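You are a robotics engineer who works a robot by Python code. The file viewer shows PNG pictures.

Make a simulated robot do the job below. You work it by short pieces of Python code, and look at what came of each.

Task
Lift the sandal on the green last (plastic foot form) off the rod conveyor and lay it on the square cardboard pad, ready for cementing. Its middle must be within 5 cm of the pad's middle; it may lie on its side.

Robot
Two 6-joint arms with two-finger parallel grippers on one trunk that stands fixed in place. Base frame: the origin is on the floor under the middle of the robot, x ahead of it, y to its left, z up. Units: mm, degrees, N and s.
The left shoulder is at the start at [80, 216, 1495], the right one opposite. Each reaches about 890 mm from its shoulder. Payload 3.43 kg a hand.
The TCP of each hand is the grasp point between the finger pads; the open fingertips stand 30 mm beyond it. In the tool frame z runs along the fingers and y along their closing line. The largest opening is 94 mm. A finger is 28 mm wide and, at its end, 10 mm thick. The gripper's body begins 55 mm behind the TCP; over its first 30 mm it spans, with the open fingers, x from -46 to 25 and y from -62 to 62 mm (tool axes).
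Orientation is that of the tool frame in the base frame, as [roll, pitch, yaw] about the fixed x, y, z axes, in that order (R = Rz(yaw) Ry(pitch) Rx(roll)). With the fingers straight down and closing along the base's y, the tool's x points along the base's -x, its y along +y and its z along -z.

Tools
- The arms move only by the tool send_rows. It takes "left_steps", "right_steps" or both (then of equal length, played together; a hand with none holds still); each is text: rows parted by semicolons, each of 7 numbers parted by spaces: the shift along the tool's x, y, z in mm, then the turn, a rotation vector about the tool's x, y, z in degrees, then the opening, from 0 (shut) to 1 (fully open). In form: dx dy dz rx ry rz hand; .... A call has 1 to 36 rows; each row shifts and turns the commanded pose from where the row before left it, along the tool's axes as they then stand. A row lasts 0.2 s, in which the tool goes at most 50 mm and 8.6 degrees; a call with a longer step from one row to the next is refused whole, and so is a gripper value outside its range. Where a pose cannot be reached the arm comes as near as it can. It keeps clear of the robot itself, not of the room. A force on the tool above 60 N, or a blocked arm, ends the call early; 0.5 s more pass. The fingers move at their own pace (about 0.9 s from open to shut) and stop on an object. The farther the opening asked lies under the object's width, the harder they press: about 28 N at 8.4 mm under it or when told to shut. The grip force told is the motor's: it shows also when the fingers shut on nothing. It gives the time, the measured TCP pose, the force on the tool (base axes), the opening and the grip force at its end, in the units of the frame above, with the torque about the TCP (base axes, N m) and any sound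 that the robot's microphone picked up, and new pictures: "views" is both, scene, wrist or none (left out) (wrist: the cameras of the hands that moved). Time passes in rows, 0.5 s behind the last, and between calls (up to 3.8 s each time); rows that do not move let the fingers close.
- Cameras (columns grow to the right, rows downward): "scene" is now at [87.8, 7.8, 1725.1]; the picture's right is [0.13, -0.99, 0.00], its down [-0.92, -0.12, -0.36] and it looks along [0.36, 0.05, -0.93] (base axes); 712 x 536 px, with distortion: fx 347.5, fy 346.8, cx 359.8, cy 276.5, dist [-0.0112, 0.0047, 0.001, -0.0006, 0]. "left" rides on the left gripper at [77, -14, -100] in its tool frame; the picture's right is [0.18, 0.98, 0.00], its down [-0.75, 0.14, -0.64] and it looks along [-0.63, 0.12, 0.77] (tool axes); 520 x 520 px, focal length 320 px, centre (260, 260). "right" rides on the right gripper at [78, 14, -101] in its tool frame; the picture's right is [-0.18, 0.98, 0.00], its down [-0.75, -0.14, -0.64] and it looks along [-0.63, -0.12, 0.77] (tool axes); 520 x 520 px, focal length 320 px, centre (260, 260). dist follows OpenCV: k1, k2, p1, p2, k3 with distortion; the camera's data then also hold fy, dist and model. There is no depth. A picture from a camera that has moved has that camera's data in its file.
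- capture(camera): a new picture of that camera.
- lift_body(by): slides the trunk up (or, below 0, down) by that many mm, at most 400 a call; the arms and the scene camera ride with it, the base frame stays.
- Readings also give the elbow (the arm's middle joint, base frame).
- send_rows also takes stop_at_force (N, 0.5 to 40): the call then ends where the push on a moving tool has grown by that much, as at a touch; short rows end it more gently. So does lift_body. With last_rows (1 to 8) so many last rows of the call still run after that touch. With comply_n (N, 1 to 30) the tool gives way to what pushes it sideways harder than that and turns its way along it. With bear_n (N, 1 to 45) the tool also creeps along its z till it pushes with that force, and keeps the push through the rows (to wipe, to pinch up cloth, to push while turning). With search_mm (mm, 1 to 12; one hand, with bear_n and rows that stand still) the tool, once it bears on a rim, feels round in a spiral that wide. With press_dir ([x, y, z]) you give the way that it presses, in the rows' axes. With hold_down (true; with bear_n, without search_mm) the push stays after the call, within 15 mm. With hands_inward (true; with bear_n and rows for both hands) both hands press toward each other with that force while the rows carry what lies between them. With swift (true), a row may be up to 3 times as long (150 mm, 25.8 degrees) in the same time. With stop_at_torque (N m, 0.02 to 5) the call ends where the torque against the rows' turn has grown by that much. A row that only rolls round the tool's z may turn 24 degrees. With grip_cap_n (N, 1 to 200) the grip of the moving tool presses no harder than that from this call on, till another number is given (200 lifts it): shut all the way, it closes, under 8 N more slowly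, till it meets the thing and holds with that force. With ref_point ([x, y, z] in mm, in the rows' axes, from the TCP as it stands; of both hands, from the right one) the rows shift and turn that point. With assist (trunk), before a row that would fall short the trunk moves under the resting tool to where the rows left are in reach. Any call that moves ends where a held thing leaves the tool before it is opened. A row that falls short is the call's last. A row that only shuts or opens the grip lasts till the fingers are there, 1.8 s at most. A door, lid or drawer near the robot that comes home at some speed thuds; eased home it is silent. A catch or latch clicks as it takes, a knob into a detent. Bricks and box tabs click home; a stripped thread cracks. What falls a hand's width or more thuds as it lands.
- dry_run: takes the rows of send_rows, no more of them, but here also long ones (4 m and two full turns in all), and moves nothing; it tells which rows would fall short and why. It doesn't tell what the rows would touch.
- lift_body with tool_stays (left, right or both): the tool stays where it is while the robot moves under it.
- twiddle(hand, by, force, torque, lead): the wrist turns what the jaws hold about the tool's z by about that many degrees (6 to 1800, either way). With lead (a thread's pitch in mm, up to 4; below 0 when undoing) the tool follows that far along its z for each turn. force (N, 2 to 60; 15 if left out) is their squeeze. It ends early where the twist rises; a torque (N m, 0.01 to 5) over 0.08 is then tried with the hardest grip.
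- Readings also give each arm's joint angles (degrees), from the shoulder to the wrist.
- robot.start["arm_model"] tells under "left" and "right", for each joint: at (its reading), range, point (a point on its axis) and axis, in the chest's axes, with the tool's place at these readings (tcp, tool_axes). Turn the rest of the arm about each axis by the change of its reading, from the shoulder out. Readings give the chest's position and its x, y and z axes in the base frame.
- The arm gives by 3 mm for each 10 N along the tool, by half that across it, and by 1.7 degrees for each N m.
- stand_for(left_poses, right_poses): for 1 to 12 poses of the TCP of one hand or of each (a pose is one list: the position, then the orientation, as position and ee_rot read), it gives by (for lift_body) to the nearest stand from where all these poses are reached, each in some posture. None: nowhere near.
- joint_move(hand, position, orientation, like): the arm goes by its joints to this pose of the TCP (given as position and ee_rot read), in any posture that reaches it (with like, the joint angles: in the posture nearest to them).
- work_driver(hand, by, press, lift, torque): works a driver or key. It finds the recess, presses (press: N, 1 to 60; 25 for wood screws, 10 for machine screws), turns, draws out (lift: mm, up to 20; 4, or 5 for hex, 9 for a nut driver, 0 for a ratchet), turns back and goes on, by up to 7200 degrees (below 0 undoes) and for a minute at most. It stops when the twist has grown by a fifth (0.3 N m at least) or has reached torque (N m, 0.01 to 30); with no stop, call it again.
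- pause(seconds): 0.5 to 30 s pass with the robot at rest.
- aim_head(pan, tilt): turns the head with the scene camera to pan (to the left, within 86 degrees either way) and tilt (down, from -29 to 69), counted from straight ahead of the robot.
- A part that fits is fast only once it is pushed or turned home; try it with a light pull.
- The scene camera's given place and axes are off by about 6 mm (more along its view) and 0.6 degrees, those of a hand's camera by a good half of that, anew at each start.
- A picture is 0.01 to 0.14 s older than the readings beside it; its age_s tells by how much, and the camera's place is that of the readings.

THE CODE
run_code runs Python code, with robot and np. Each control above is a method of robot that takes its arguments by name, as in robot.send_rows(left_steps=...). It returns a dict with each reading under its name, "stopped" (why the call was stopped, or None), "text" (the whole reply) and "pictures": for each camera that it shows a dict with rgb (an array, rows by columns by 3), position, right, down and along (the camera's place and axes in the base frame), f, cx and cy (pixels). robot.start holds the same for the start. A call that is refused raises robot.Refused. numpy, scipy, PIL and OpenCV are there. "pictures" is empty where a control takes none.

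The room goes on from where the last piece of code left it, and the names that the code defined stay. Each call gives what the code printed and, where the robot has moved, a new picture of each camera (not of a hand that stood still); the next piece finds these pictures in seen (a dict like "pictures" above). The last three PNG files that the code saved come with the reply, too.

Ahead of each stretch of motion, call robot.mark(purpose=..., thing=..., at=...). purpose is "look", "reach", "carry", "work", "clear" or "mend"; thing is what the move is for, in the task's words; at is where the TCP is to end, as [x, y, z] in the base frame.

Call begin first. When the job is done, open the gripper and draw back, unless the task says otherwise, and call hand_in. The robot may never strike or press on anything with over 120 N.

Request:
begin()

```text
The code runs in /workdir/runs/start0.
time: 0.0
left_position: [388.2, 249.5, 1024.6]
left_ee_rot: [-180.0, 0.0, -179.9]
left_ft_force: [0.3, -0.5, -0.4]
left_moment: [-0.04, 0.01, 0.0]
left_grip_width: 93.9
left_grip_force: 0.0
left_joint angles: [6.3, -5.0, 0.0, 120.0, 0.0, -115.0, -6.2]
left_elbow: [86.3, 216.2, 1130.4]
right_position: [369.4, -121.8, 1027.5]
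right_ee_rot: [180.0, 0.3, -180.0]
right_ft_force: [-0.3, 0.5, 0.0]
right_moment: [-0.02, 0.01, 0.03]
right_grip_width: 94.1
right_grip_force: 0.0
right_joint angles: [-17.9, -5.6, 0.0, 120.9, -0.1, -115.2, 17.9]
right_elbow: [79.2, -215.2, 1130.7]
trunk travel left (down, up): [-826.0, 14.0]
chest position: [0.3, 0.7, 1494.6]
chest axes: [[1.0, 0.0, -0.0001], [0.0, 1.0, 0.0], [0.0001, 0.0, 1.0]]
head pan, tilt: [7.6, 68.8]
at 0 s; pictures: scene, right, left
```

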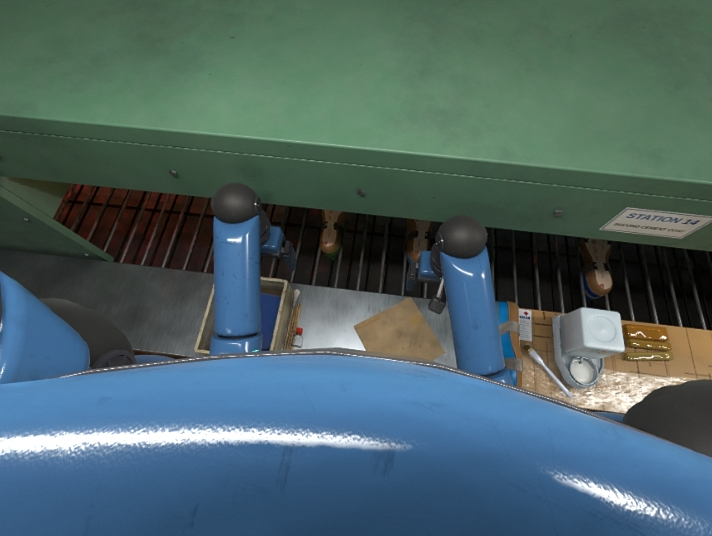

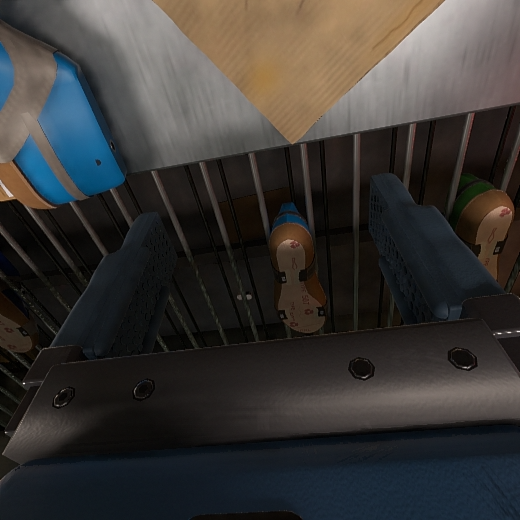

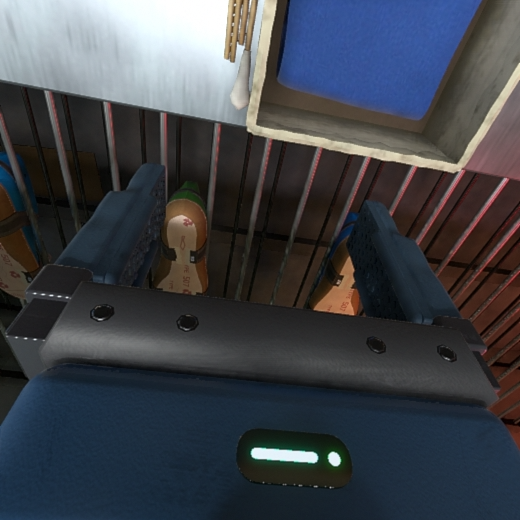

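```python
import cv2, time
from PIL import Image
S=robot.start
print(S.keys())
for k,p in S['pictures'].items():
    print(k,{a:(b if a!='rgb' else b.shape) for a,b in p.items()})
print(S['arm_model'])
def up(p,name,box=None,s=2):
    im=Image.fromarray(p['rgb'])
    if box: im=im.crop(box)
    im=im.resize((im.width*s,im.height*s),Image.BICUBIC); im.save(name)
up(S['pictures']['scene'],'a.png',(180,170,560,400),4)
up(S['pictures']['right'],'b.png',None,2)
up(S['pictures']['left'],'c.png',None,2)
```

```text
dict_keys(['stopped', 'text', 'time', 'left_position', 'left_ee_rot', 'left_ft_force', 'left_moment', 'left_grip_width', 'left_grip_force', 'left_joint angles', 'left_elbow', 'right_position', 'right_ee_rot', 'right_ft_force', 'right_moment', 'right_grip_width', 'right_grip_force', 'right_joint angles', 'right_elbow', 'trunk travel left (down, up)', 'chest position', 'chest axes', 'head pan, tilt', 'pictures', 'arm_model'])
scene {'position': array([  87.8,    7.8, 1725.1]), 'right': array([ 0.133 , -0.9911,  0.    ]), 'down': array([-0.9238, -0.124 , -0.3622]), 'along': array([ 0.359 ,  0.0482, -0.9321]), 'f': 347.5, 'cx': 359.8, 'cy': 276.5, 'fy': 346.8, 'dist': array([-0.0112,  0.0047,  0.001 , -0.0006,  0.    ]), 'model': 'radial', 'age_s': 0.02, 'rgb': (536, 712, 3)}
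right {'position': array([ 293.4, -107.9, 1128.6]), 'right': array([0.1821, 0.9832, 0.0011]), 'down': array([ 0.7519, -0.1401,  0.6442]), 'along': array([ 0.6335, -0.1165, -0.7649]), 'f': 320.2, 'cx': 260.0, 'cy': 260.0, 'age_s': 0.035, 'rgb': (520, 520, 3)}
left {'position': array([ 309.2,  234.2, 1124.7]), 'right': array([-1.850e-01,  9.828e-01, -7.000e-04]), 'down': array([0.754 , 0.1424, 0.6413]), 'along': array([ 0.6303,  0.1181, -0.7673]), 'f': 320.2, 'cx': 260.0, 'cy': 260.0, 'age_s': 0.022, 'rgb': (520, 520, 3)}
{'left': {'at': [6.3, -4.99, 0.0, 120.0, 0.05, -114.97, -6.21], 'range': [[-107.0, 107.0], [-66.0, 124.0], [0.0, 0.0], [2.0, 147.0], [-164.0, 164.0], [-115.0, 115.0], [-172.0, 172.0]], 'point': [[79.8, 215.6, 102.1], [79.8, 215.6, 0.2], [70.4, 214.6, -108.1], [85.1, 216.2, -364.1], [192.2, 228.0, -354.6], [386.7, 249.5, -263.3], [386.8, 249.5, -333.3]], 'axis': [[-0.0001, 0.0, 1.0], [0.1098, -0.994, 0.0], [0.0, 0.0, 0.0], [0.1098, -0.994, 0.0], [-0.9007, -0.0995, -0.423], [0.1094, -0.994, 0.0008], [-0.001, 0.0007, 1.0]], 'slides': [False, False, False, False, False, False, False], 'tcp': [386.9, 249.4, -468.3], 'tool_axes': [[-1.0, -0.0012, -0.001], [-0.0012, 1.0, -0.0007], [0.001, -0.0007, -1.0]]}, 'right': {'at': [-17.92, -5.61, 0.0, 120.93, -0.05, -115.16, 17.86], 'range': [[-107.0, 107.0], [-66.0, 124.0], [0.0, 0.0], [2.0, 147.0], [-164.0, 164.0], [-115.0, 115.0], [-172.0, 172.0]], 'point': [[79.8, -215.7, 102.1], [79.8, -215.7, 0.2], [69.7, -218.9, -108.0], [81.2, -215.2, -364.1], [183.6, -182.1, -354.1], [369.3, -122.0, -261.7], [369.5, -122.0, -331.7]], 'axis': [[0.0001, 0.0, -1.0], [0.3078, -0.9515, 0.0], [0.0, 0.0, 0.0], [0.3078, -0.9515, 0.0], [0.86, 0.2782, 0.4279], [0.3074, -0.9516, 0.0008], [0.003, 0.0001, -1.0]], 'slides': [False, False, False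, False, False, False, False], 'tcp': [369.9, -122.0, -466.7], 'tool_axes': [[-1.0, -0.0007, -0.0031], [-0.0007, 1.0, 0.0001], [0.003, 0.0001, -1.0]]}}
at 0 s; pictures: a.png, b.png, c.png
```

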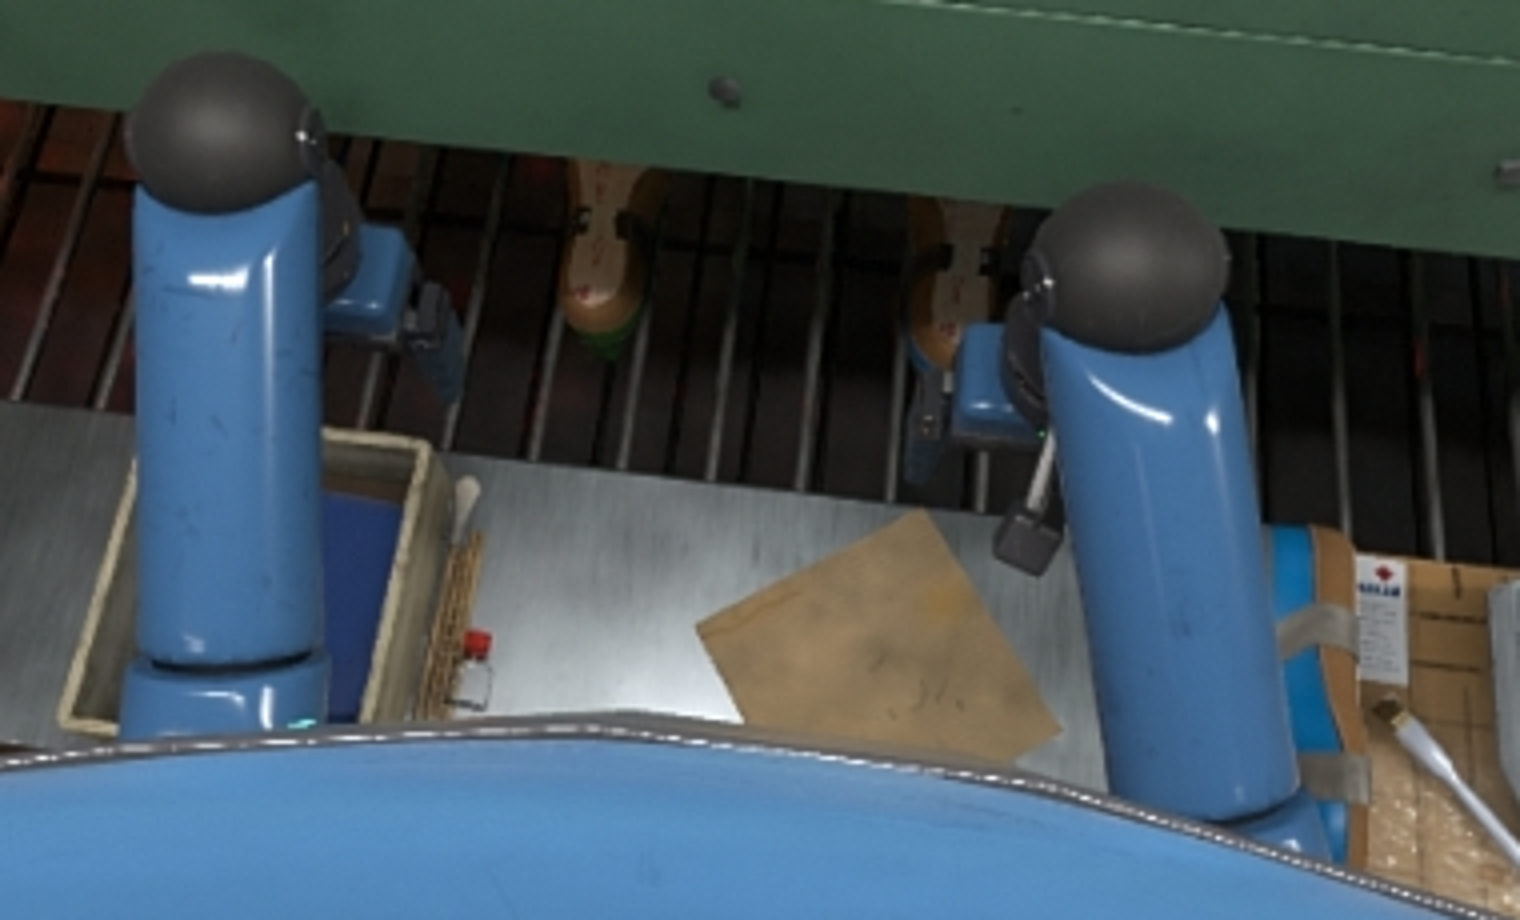

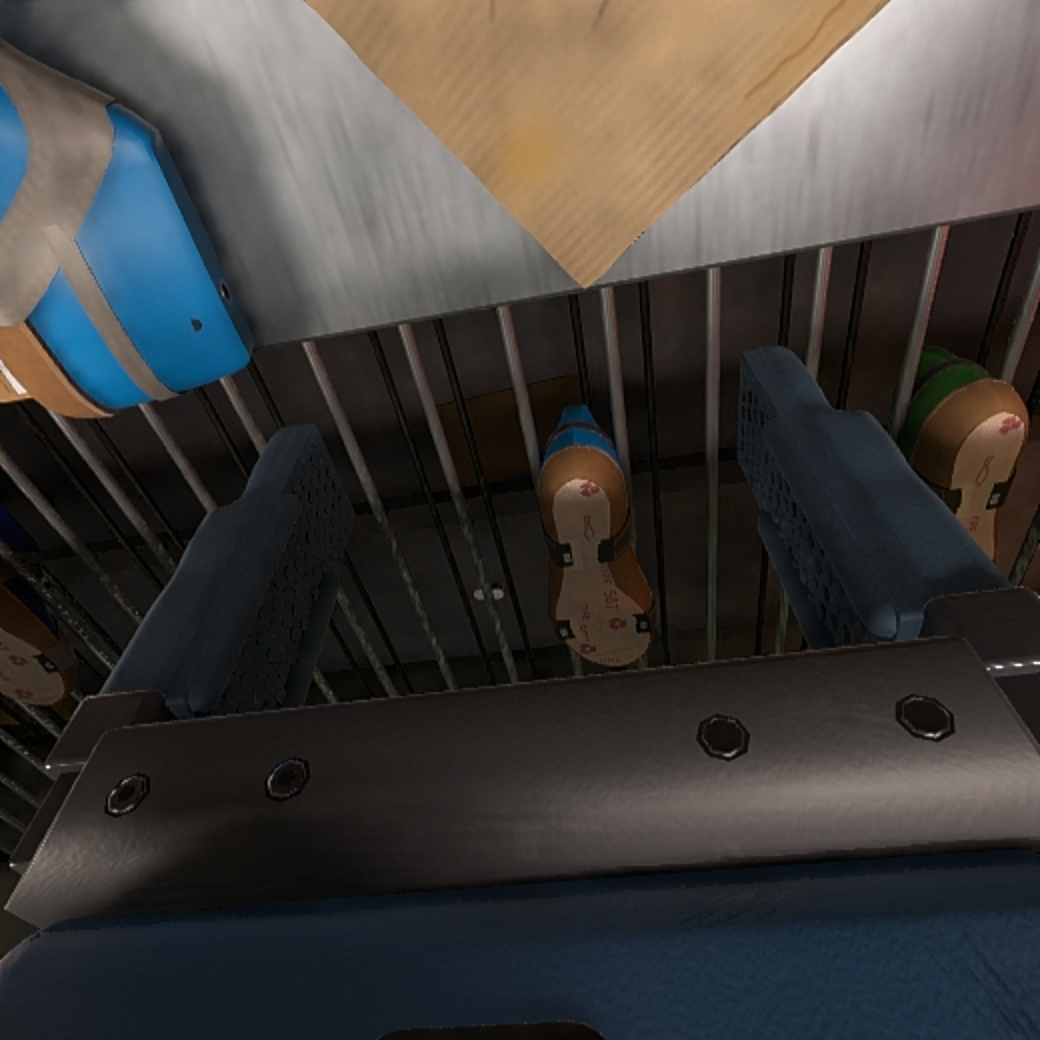

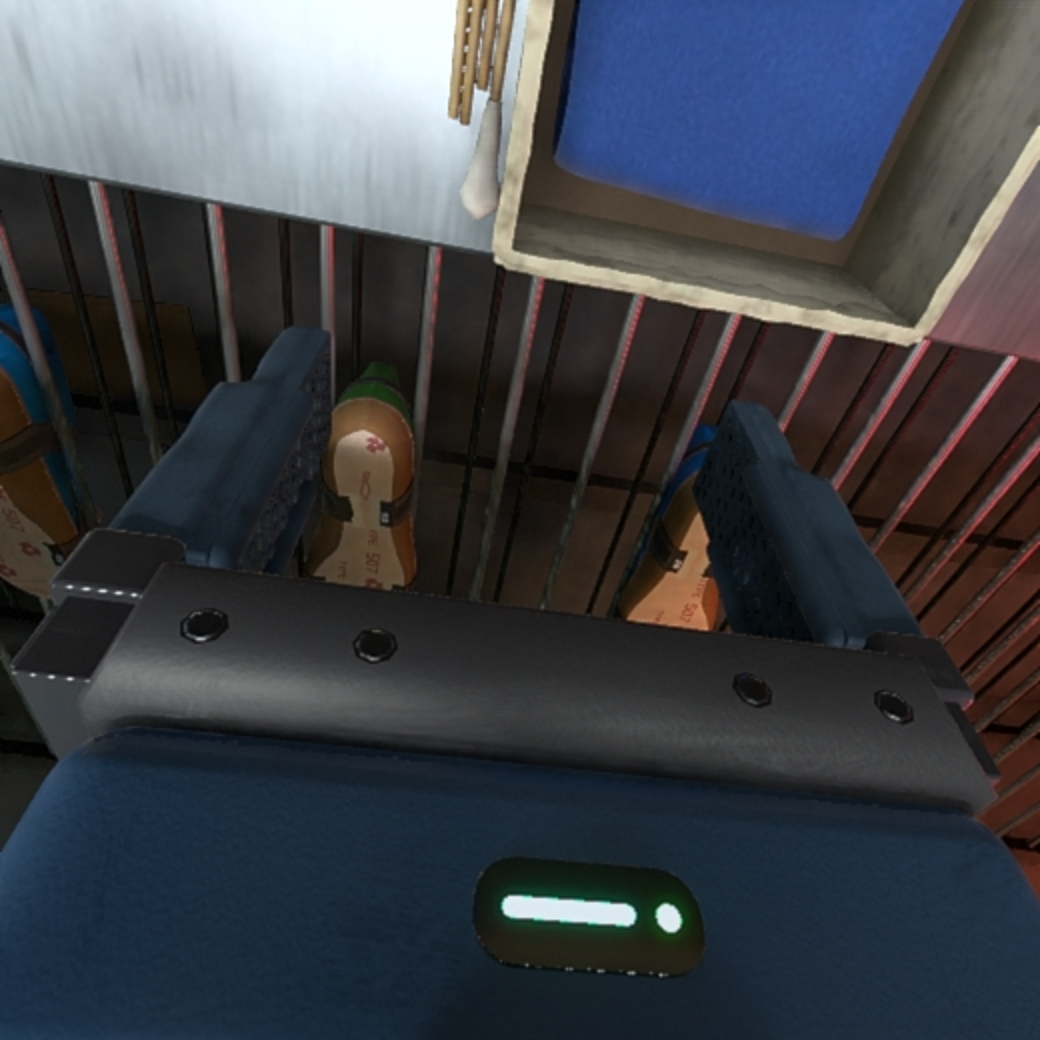

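```python
P0=S['pictures']
r1={c:robot.capture(camera=c) for c in ['scene','left','right']}
for c in r1: print(r1[c]['text'])
P1={c:r1[c]['pictures'][c] for c in r1}
for c in P1:
    d=np.abs(P1[c]['rgb'].astype(int)-P0[c]['rgb'].astype(int)).sum(2)
    print(c,d.mean(),(d>60).sum())
up(P1['scene'],'a.png',None,2)
up(P1['right'],'b.png',None,2)
up(P1['left'],'c.png',None,2)
```

```text
taken
taken
taken
scene 2.518310833473084 0
left 10.111364644970415 0
right 28.059323224852072 16185
at 0 s; pictures: a.png, b.png, c.png
```

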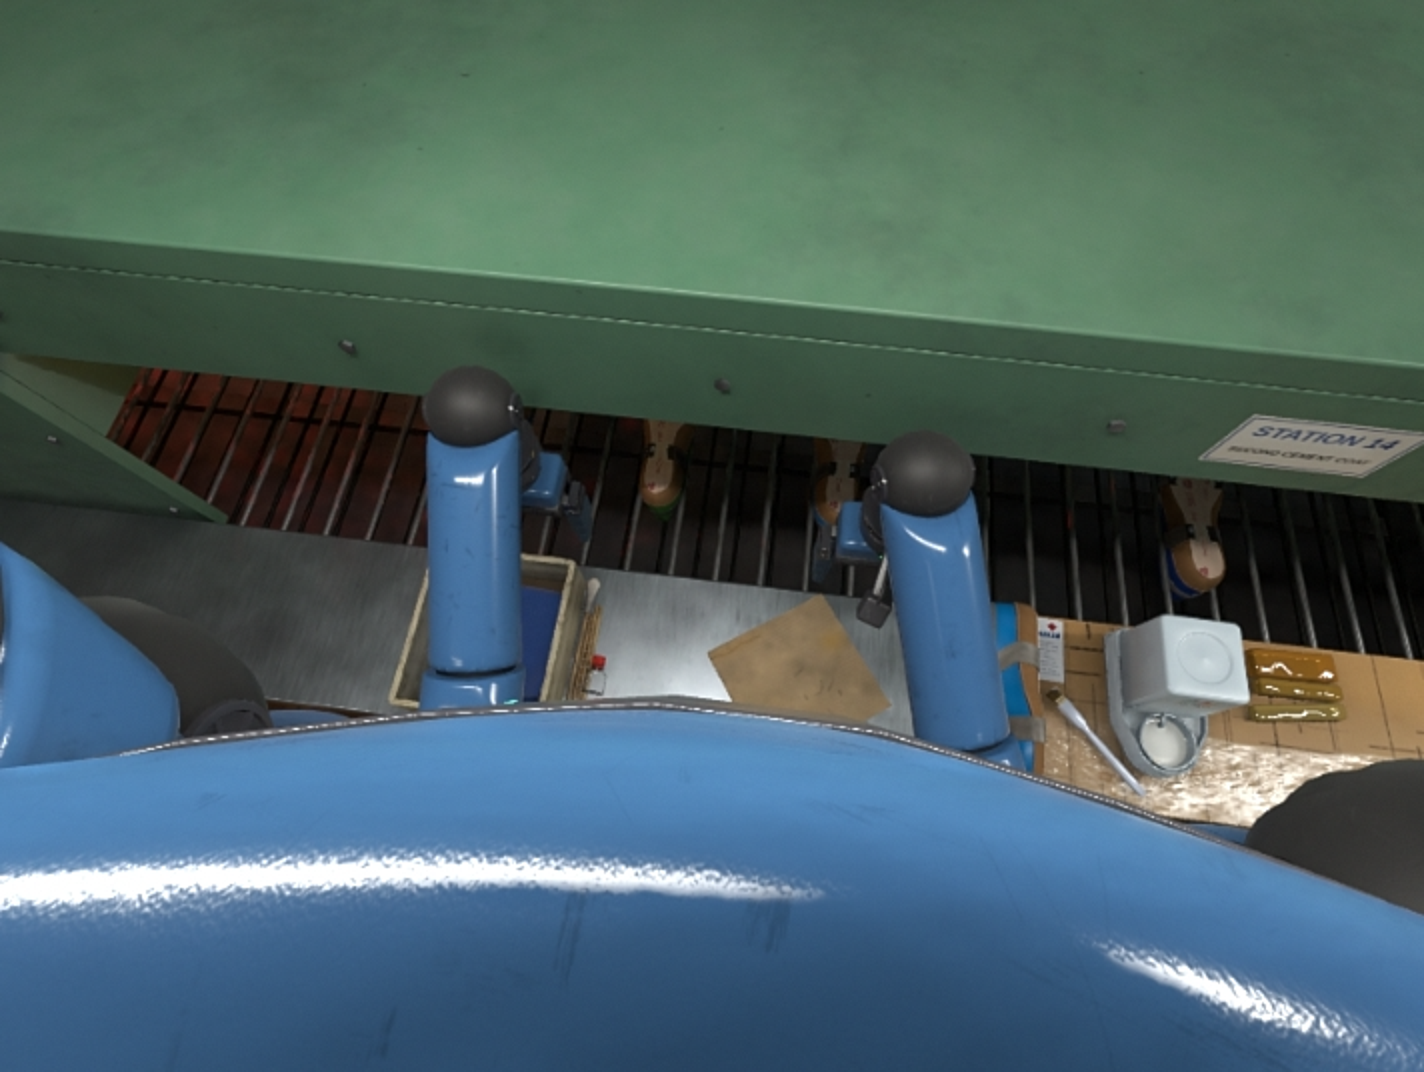

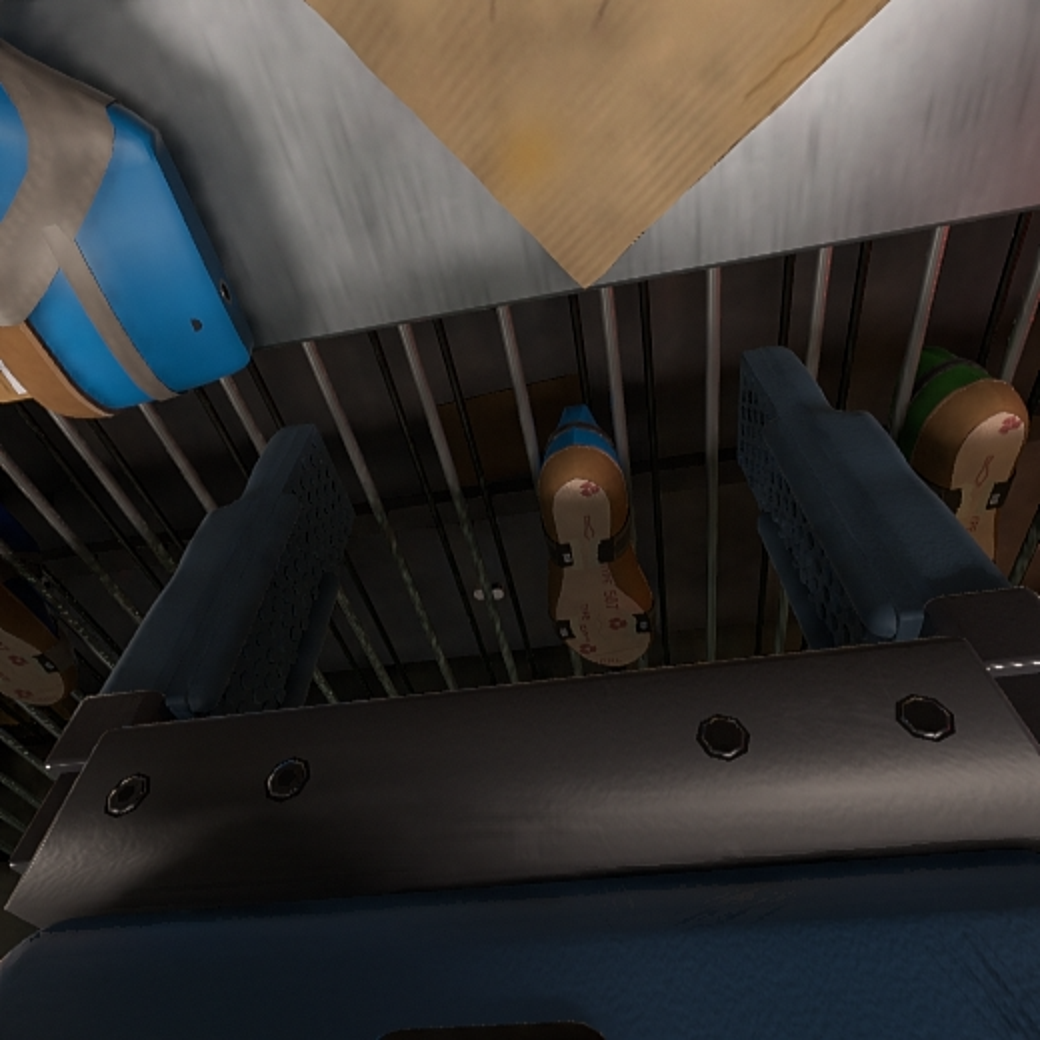

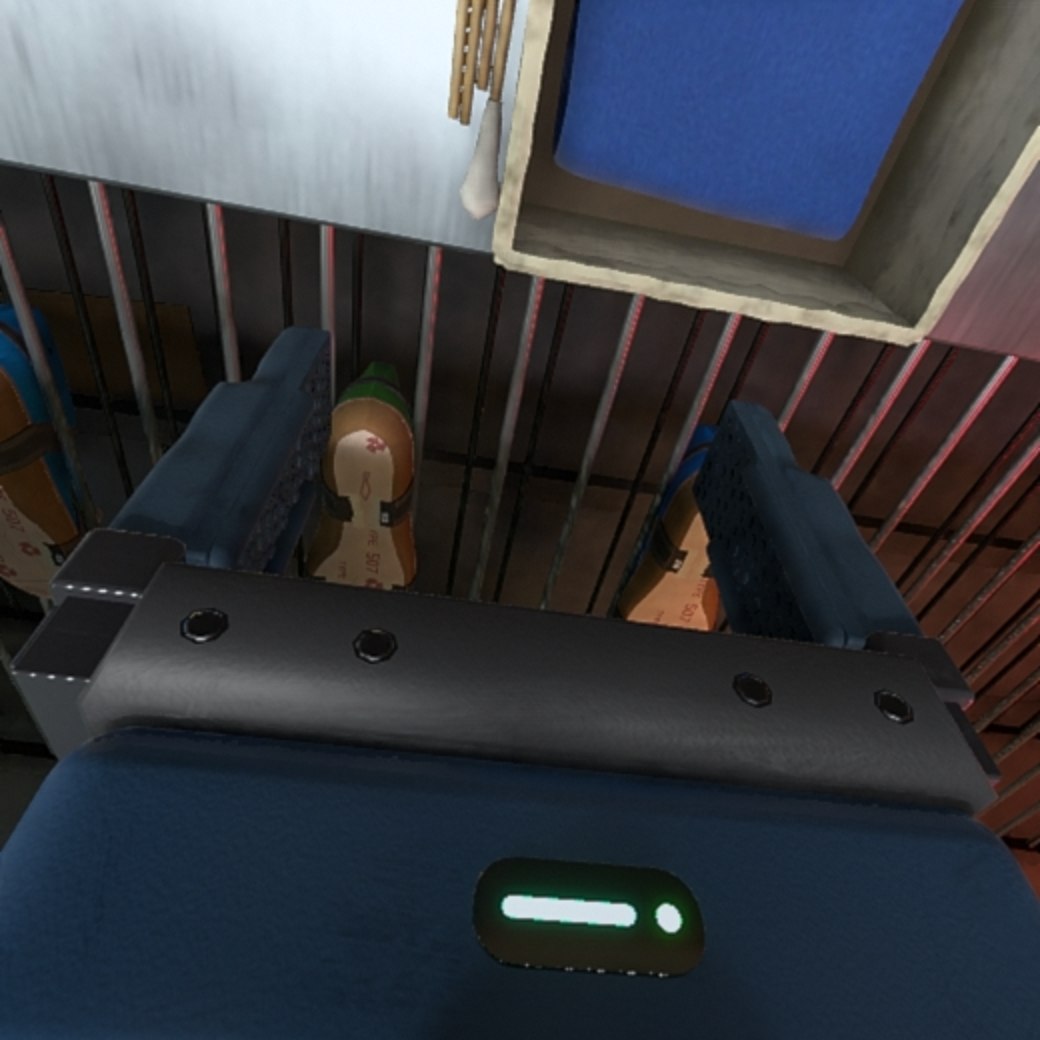

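```python
def ray(p,u,v):
    if 'dist' in p:
        K=np.array([[p['f'],0,p['cx']],[0,p['fy'],p['cy']],[0,0,1]])
        x,y=cv2.undistortPoints(np.array([[[u,v]]],float),K,np.array(p['dist']))[0,0]
    else:
        x=(u-p['cx'])/p['f']; y=(v-p['cy'])/p['f']
    d=np.array(p['right'])*x+np.array(p['down'])*y+np.array(p['along'])
    return np.array(p['position'],float),d/np.linalg.norm(d)
def tri(obs):
    A=np.zeros((3,3));b=np.zeros(3);R=[]
    for p,u,v in obs:
        o,d=ray(p,u,v);M=np.eye(3)-np.outer(d,d);A+=M;b+=M@o;R.append((o,M))
    X=np.linalg.solve(A,b)
    return X.round(1),[round(float(np.linalg.norm(M@(X-o))),1) for o,M in R]
def onz(p,u,v,z):
    o,d=ray(p,u,v);return (o+d*(z-o[2])/d[2]).round(1)
def onx(p,u,v,x):
    o,d=ray(p,u,v);return (o+d*(x-o[0])/d[0]).round(1)
def ony(p,u,v,y):
    o,d=ray(p,u,v);return (o+d*(y-o[1])/d[1]).round(1)
def proj(p,X):
    q=np.array(X,float)-p['position'];z=q@p['along'];x=q@p['right']/z;y=q@p['down']/z
    if 'dist' in p:
        k1,k2,p1,p2,k3=p['dist'];r=x*x+y*y;s=1+k1*r+k2*r*r
        x,y=x*s+2*p1*x*y+p2*(r+2*x*x),y*s+p1*(r+2*y*y)+2*p2*x*y
    return np.array([p['cx']+p['f']*x,p['cy']+p.get('fy',p['f'])*y])
def zoom(p,name,box,s=6,gam=0.7,step=10):
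    a=(255*(p['rgb']/255.)**gam).astype(np.uint8)
    im=Image.fromarray(a).crop(box);im=np.array(im.resize((im.width*s,im.height*s),Image.BICUBIC))
    for u in range((box[0]//step+1)*step,box[2],step):
        x=int((u-box[0]+.5)*s);cv2.line(im,(x,0),(x,8),(255,255,0),1);cv2.putText(im,str(u),(x-12,20),0,.4,(255,255,0),1)
    for v in range((box[1]//step+1)*step,box[3],step):
        y=int((v-box[1]+.5)*s);cv2.line(im,(0,y),(8,y),(255,255,0),1);cv2.putText(im,str(v),(10,y+4),0,.4,(255,255,0),1)
    Image.fromarray(im).save(name)
zoom(P0['scene'],'a.png',(295,195,375,295),10)
zoom(P0['left'],'b.png',(130,165,240,305),8)
zoom(P0['right'],'c.png',(420,155,520,305),8)
```

```text
at 0 s; pictures: a.png, b.png, c.png
```

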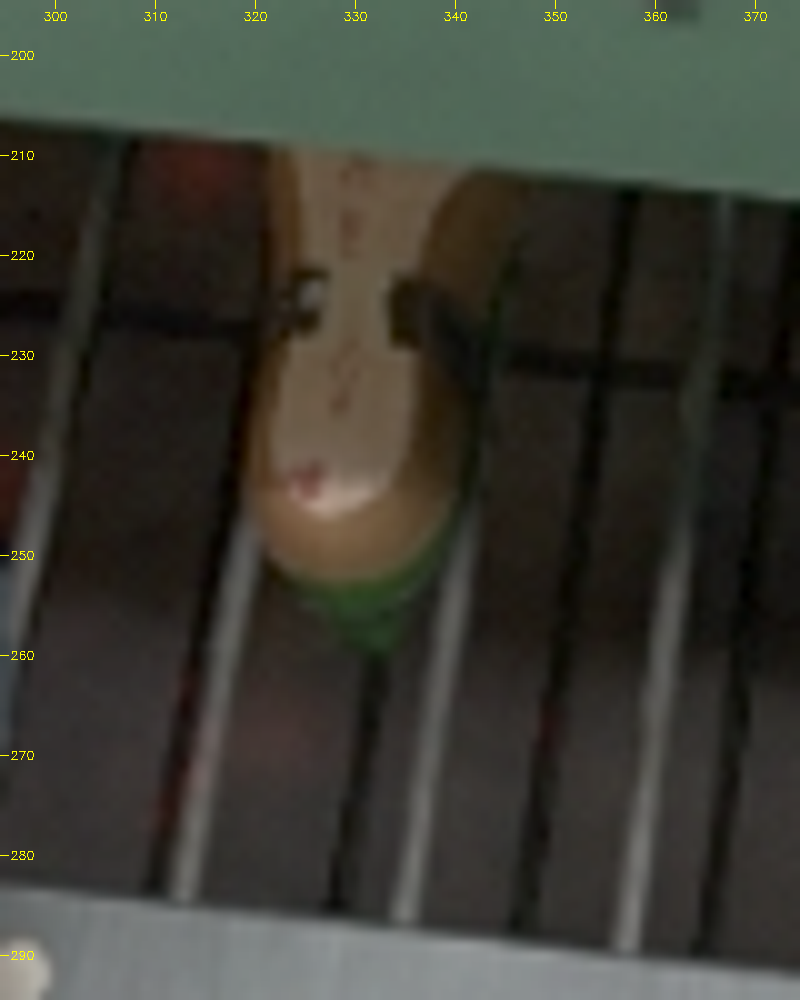

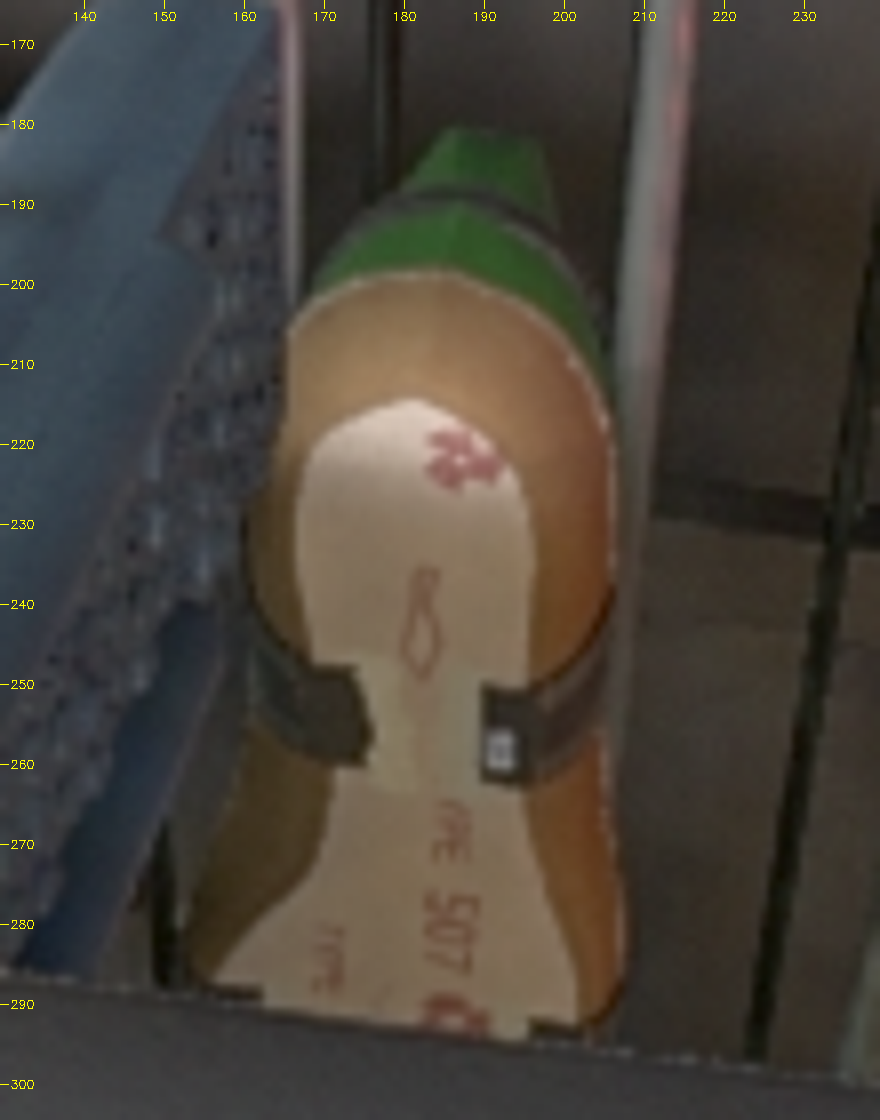

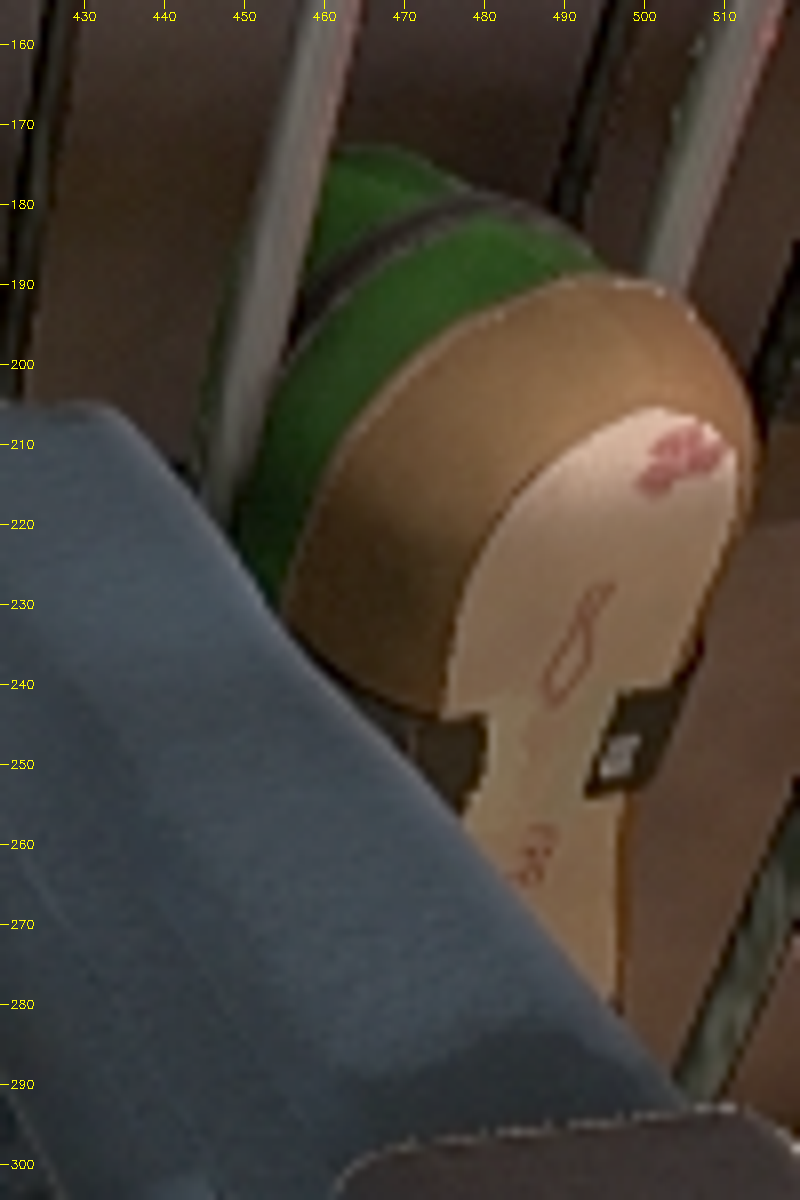

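```python
sc,L,R=P0['scene'],P0['left'],P0['right']
print('flower',tri([(sc,325.2,242.7),(L,187,222),(R,504.5,211)]),tri([(L,187,222),(R,504.5,211)]))
print('label',tri([(sc,325.5,224),(L,192,258),(R,497,249)]),tri([(L,192,258),(R,497,249)]))
print('diamond tip',tri([(L,182,249.5),(R,488.5,242.5)]))
print('diamond top',tri([(L,183,235.5),(R,495,227.5)]))
print('heel insole tip',tri([(L,181,214.3),(R,501,205.5)]))
print('strap R corner',tri([(L,174,247.8),(R,480,243.7)]))
print('strap L corner',tri([(L,189.7,250),(R,496.7,241)]),tri([(L,189.5,262),(R,492.5,254)]))
print('heel rim',tri([(L,183,198.3),(R,493,189)]))
print('last top back',tri([(L,190,180.5),(R,464,172.5)]))
print('pad corner',tri([(sc,409.8,296.6),(R,292,144)]))
print('blue flower',tri([(sc,416.5,252),(R,294.3,243.5)]))
print('swab tip',tri([(sc,296.5,288.5),(L,239,109)]))
print('box corner',tri([(sc,287,280),(L,247,130.5)]))
zoom(sc,'a.png',(270,260,470,380),7)
zoom(R,'b.png',(230,190,370,350),7,0.5)
zoom(sc,'c.png',(0,100,240,300),6,0.7,20)
```

```text
flower (array([569.5, 178.8, 751.3]), [7.9, 1.9, 9.8]) (array([575.8, 178.6, 748.9]), [5.6, 5.6])
label (array([636.2, 188.4, 750.4]), [8.2, 3.4, 11.5]) (array([644.5, 188.3, 746.6]), [7.0, 7.0])
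diamond tip (array([629.8, 172.7, 746.7]), [6.6, 6.6])
diamond top (array([601.8, 173.6, 748.3]), [6.4, 6.4])
heel insole tip (array([564.1, 170.2, 750.5]), [6.0, 6.0])
strap R corner (array([629.1, 160.6, 746.8]), [7.0, 7.0])
strap L corner (array([629.2, 184.1, 746.2]), [6.7, 6.7]) (array([654.1, 184.8, 745.9]), [7.1, 7.1])
heel rim (array([551.3, 168.5, 728.3]), [5.5, 5.5])
last top back (array([560.4, 166.6, 655.8]), [5.7, 5.7])
pad corner (array([416.1, -94.8, 784.6]), [7.8, 7.8])
blue flower (array([ 549.4, -104.9,  792.1]), [5.2, 5.2])
swab tip (array([395.4, 231. , 782.8]), [5.4, 5.4])
box corner (array([385.7, 239.6, 873.5]), [4.7, 4.7])
at 0 s; pictures: a.png, b.png, c.png
```

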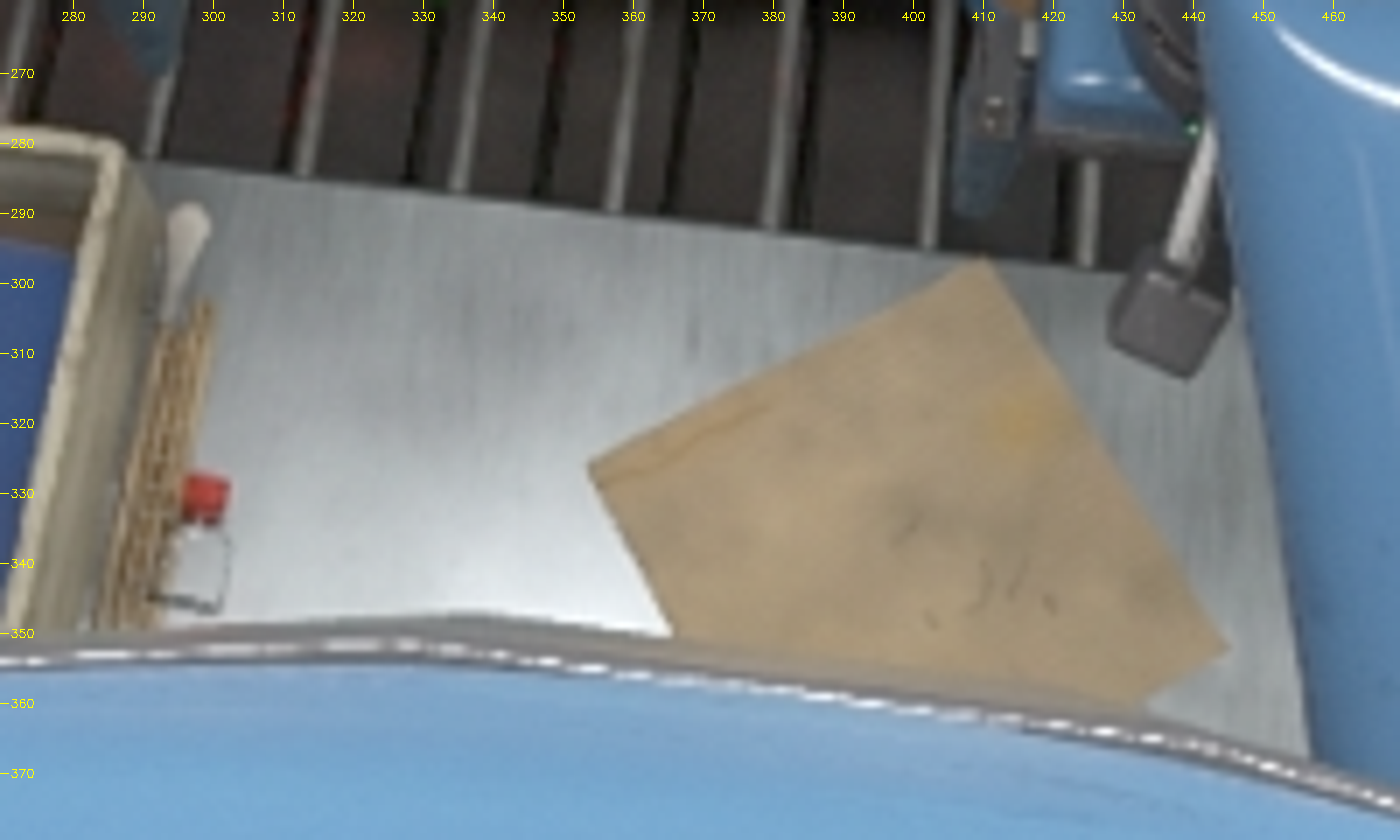

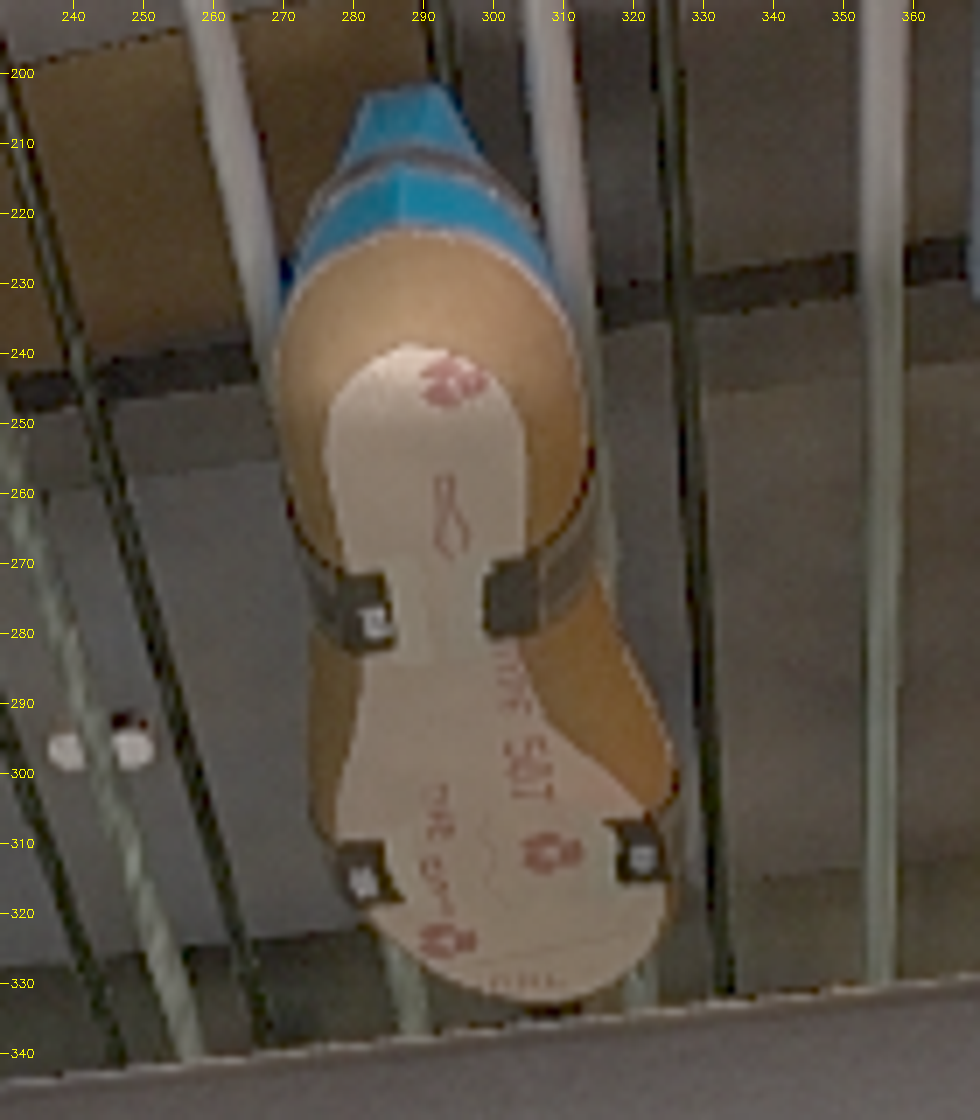

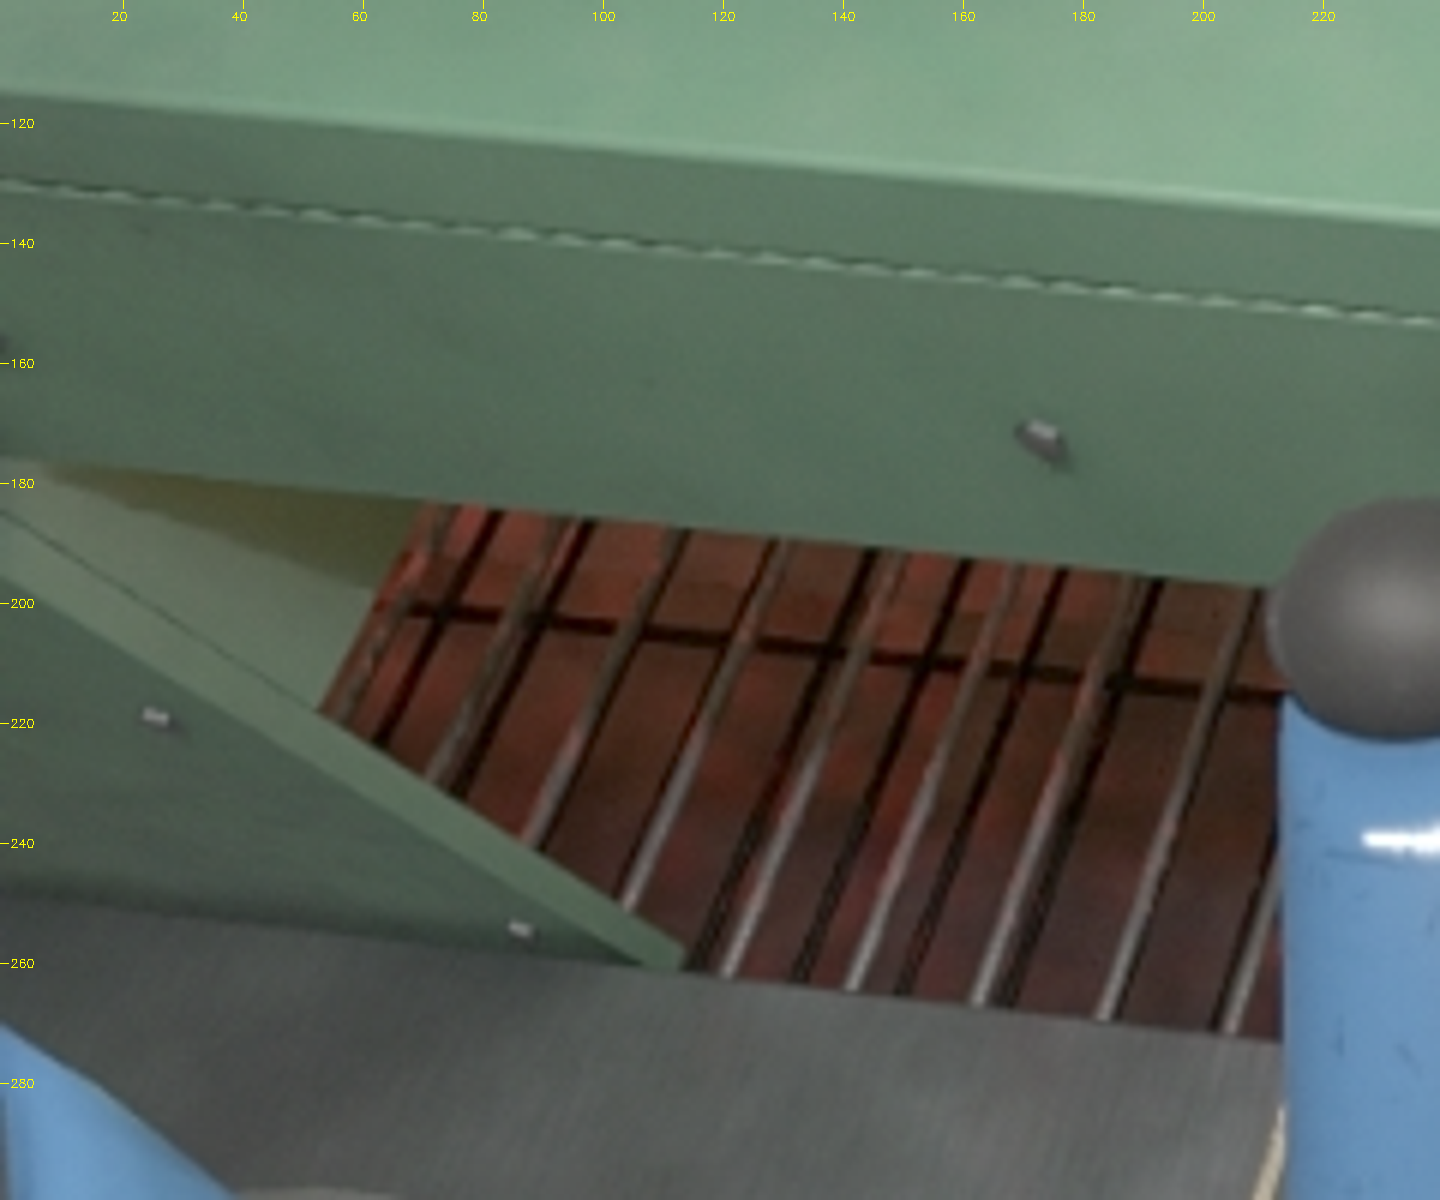

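```python
zoom(L,'a.png',(0,70,280,240),5,0.6)
zoom(R,'b.png',(230,90,520,260),5,0.6)
zoom(sc,'c.png',(400,180,712,420),5,0.7,20)
for z in (770,780,790):
    print(z,[onz(sc,u,v,z) for u,v in [(409.8,296.6),(353.3,326),(445,352.3),(113,261.5),(300,283.3),(140,351),(190,356)]])
    print('   L edge',onz(L,0,80,z),onz(L,245,126,z),onz(L,519,180,z),' R edge',onz(R,126,173.5,z),onz(R,519,105,z))
```

```text
770 [array([413.1, -94.1, 770. ]), array([305.9,  55.4, 770. ]), array([ 266.9, -202.1,  770. ]), array([405.6, 799.9, 770. ]), array([411.2, 227.8, 770. ]), array([159.7, 622.5, 770. ]), array([165. , 482.7, 770. ])]
   L edge [421.4  -4.9 770. ] [420.  238.5 770. ] [420.9 569.6 770. ]  R edge [ 428.6 -295.   770. ] [432.3 141.  770. ]
780 [array([409.7, -93. , 780. ]), array([303.7,  54.9, 780. ]), array([ 265. , -199.9,  780. ]), array([402.2, 791.6, 780. ]), array([407.8, 225.5, 780. ]), array([159., 616., 780.]), array([164.2, 477.7, 780. ])]
   L edge [418.3   1.8 780. ] [416.8 238.3 780. ] [417.8 560.1 780. ]  R edge [ 424.8 -289.8  780. ] [428.5 134.  780. ]
790 [array([406.3, -91.9, 790. ]), array([301.4,  54.4, 790. ]), array([ 263.1, -197.7,  790. ]), array([398.9, 783.3, 790. ]), array([404.4, 223.2, 790. ]), array([158.2, 609.6, 790. ]), array([163.4, 472.7, 790. ])]
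   L edge [415.1   8.5 790. ] [413.7 238.2 790. ] [414.6 550.6 790. ]  R edge [ 421.1 -284.6  790. ] [424.6 127.1 790. ]
at 0 s; pictures: a.png, b.png, c.png
```

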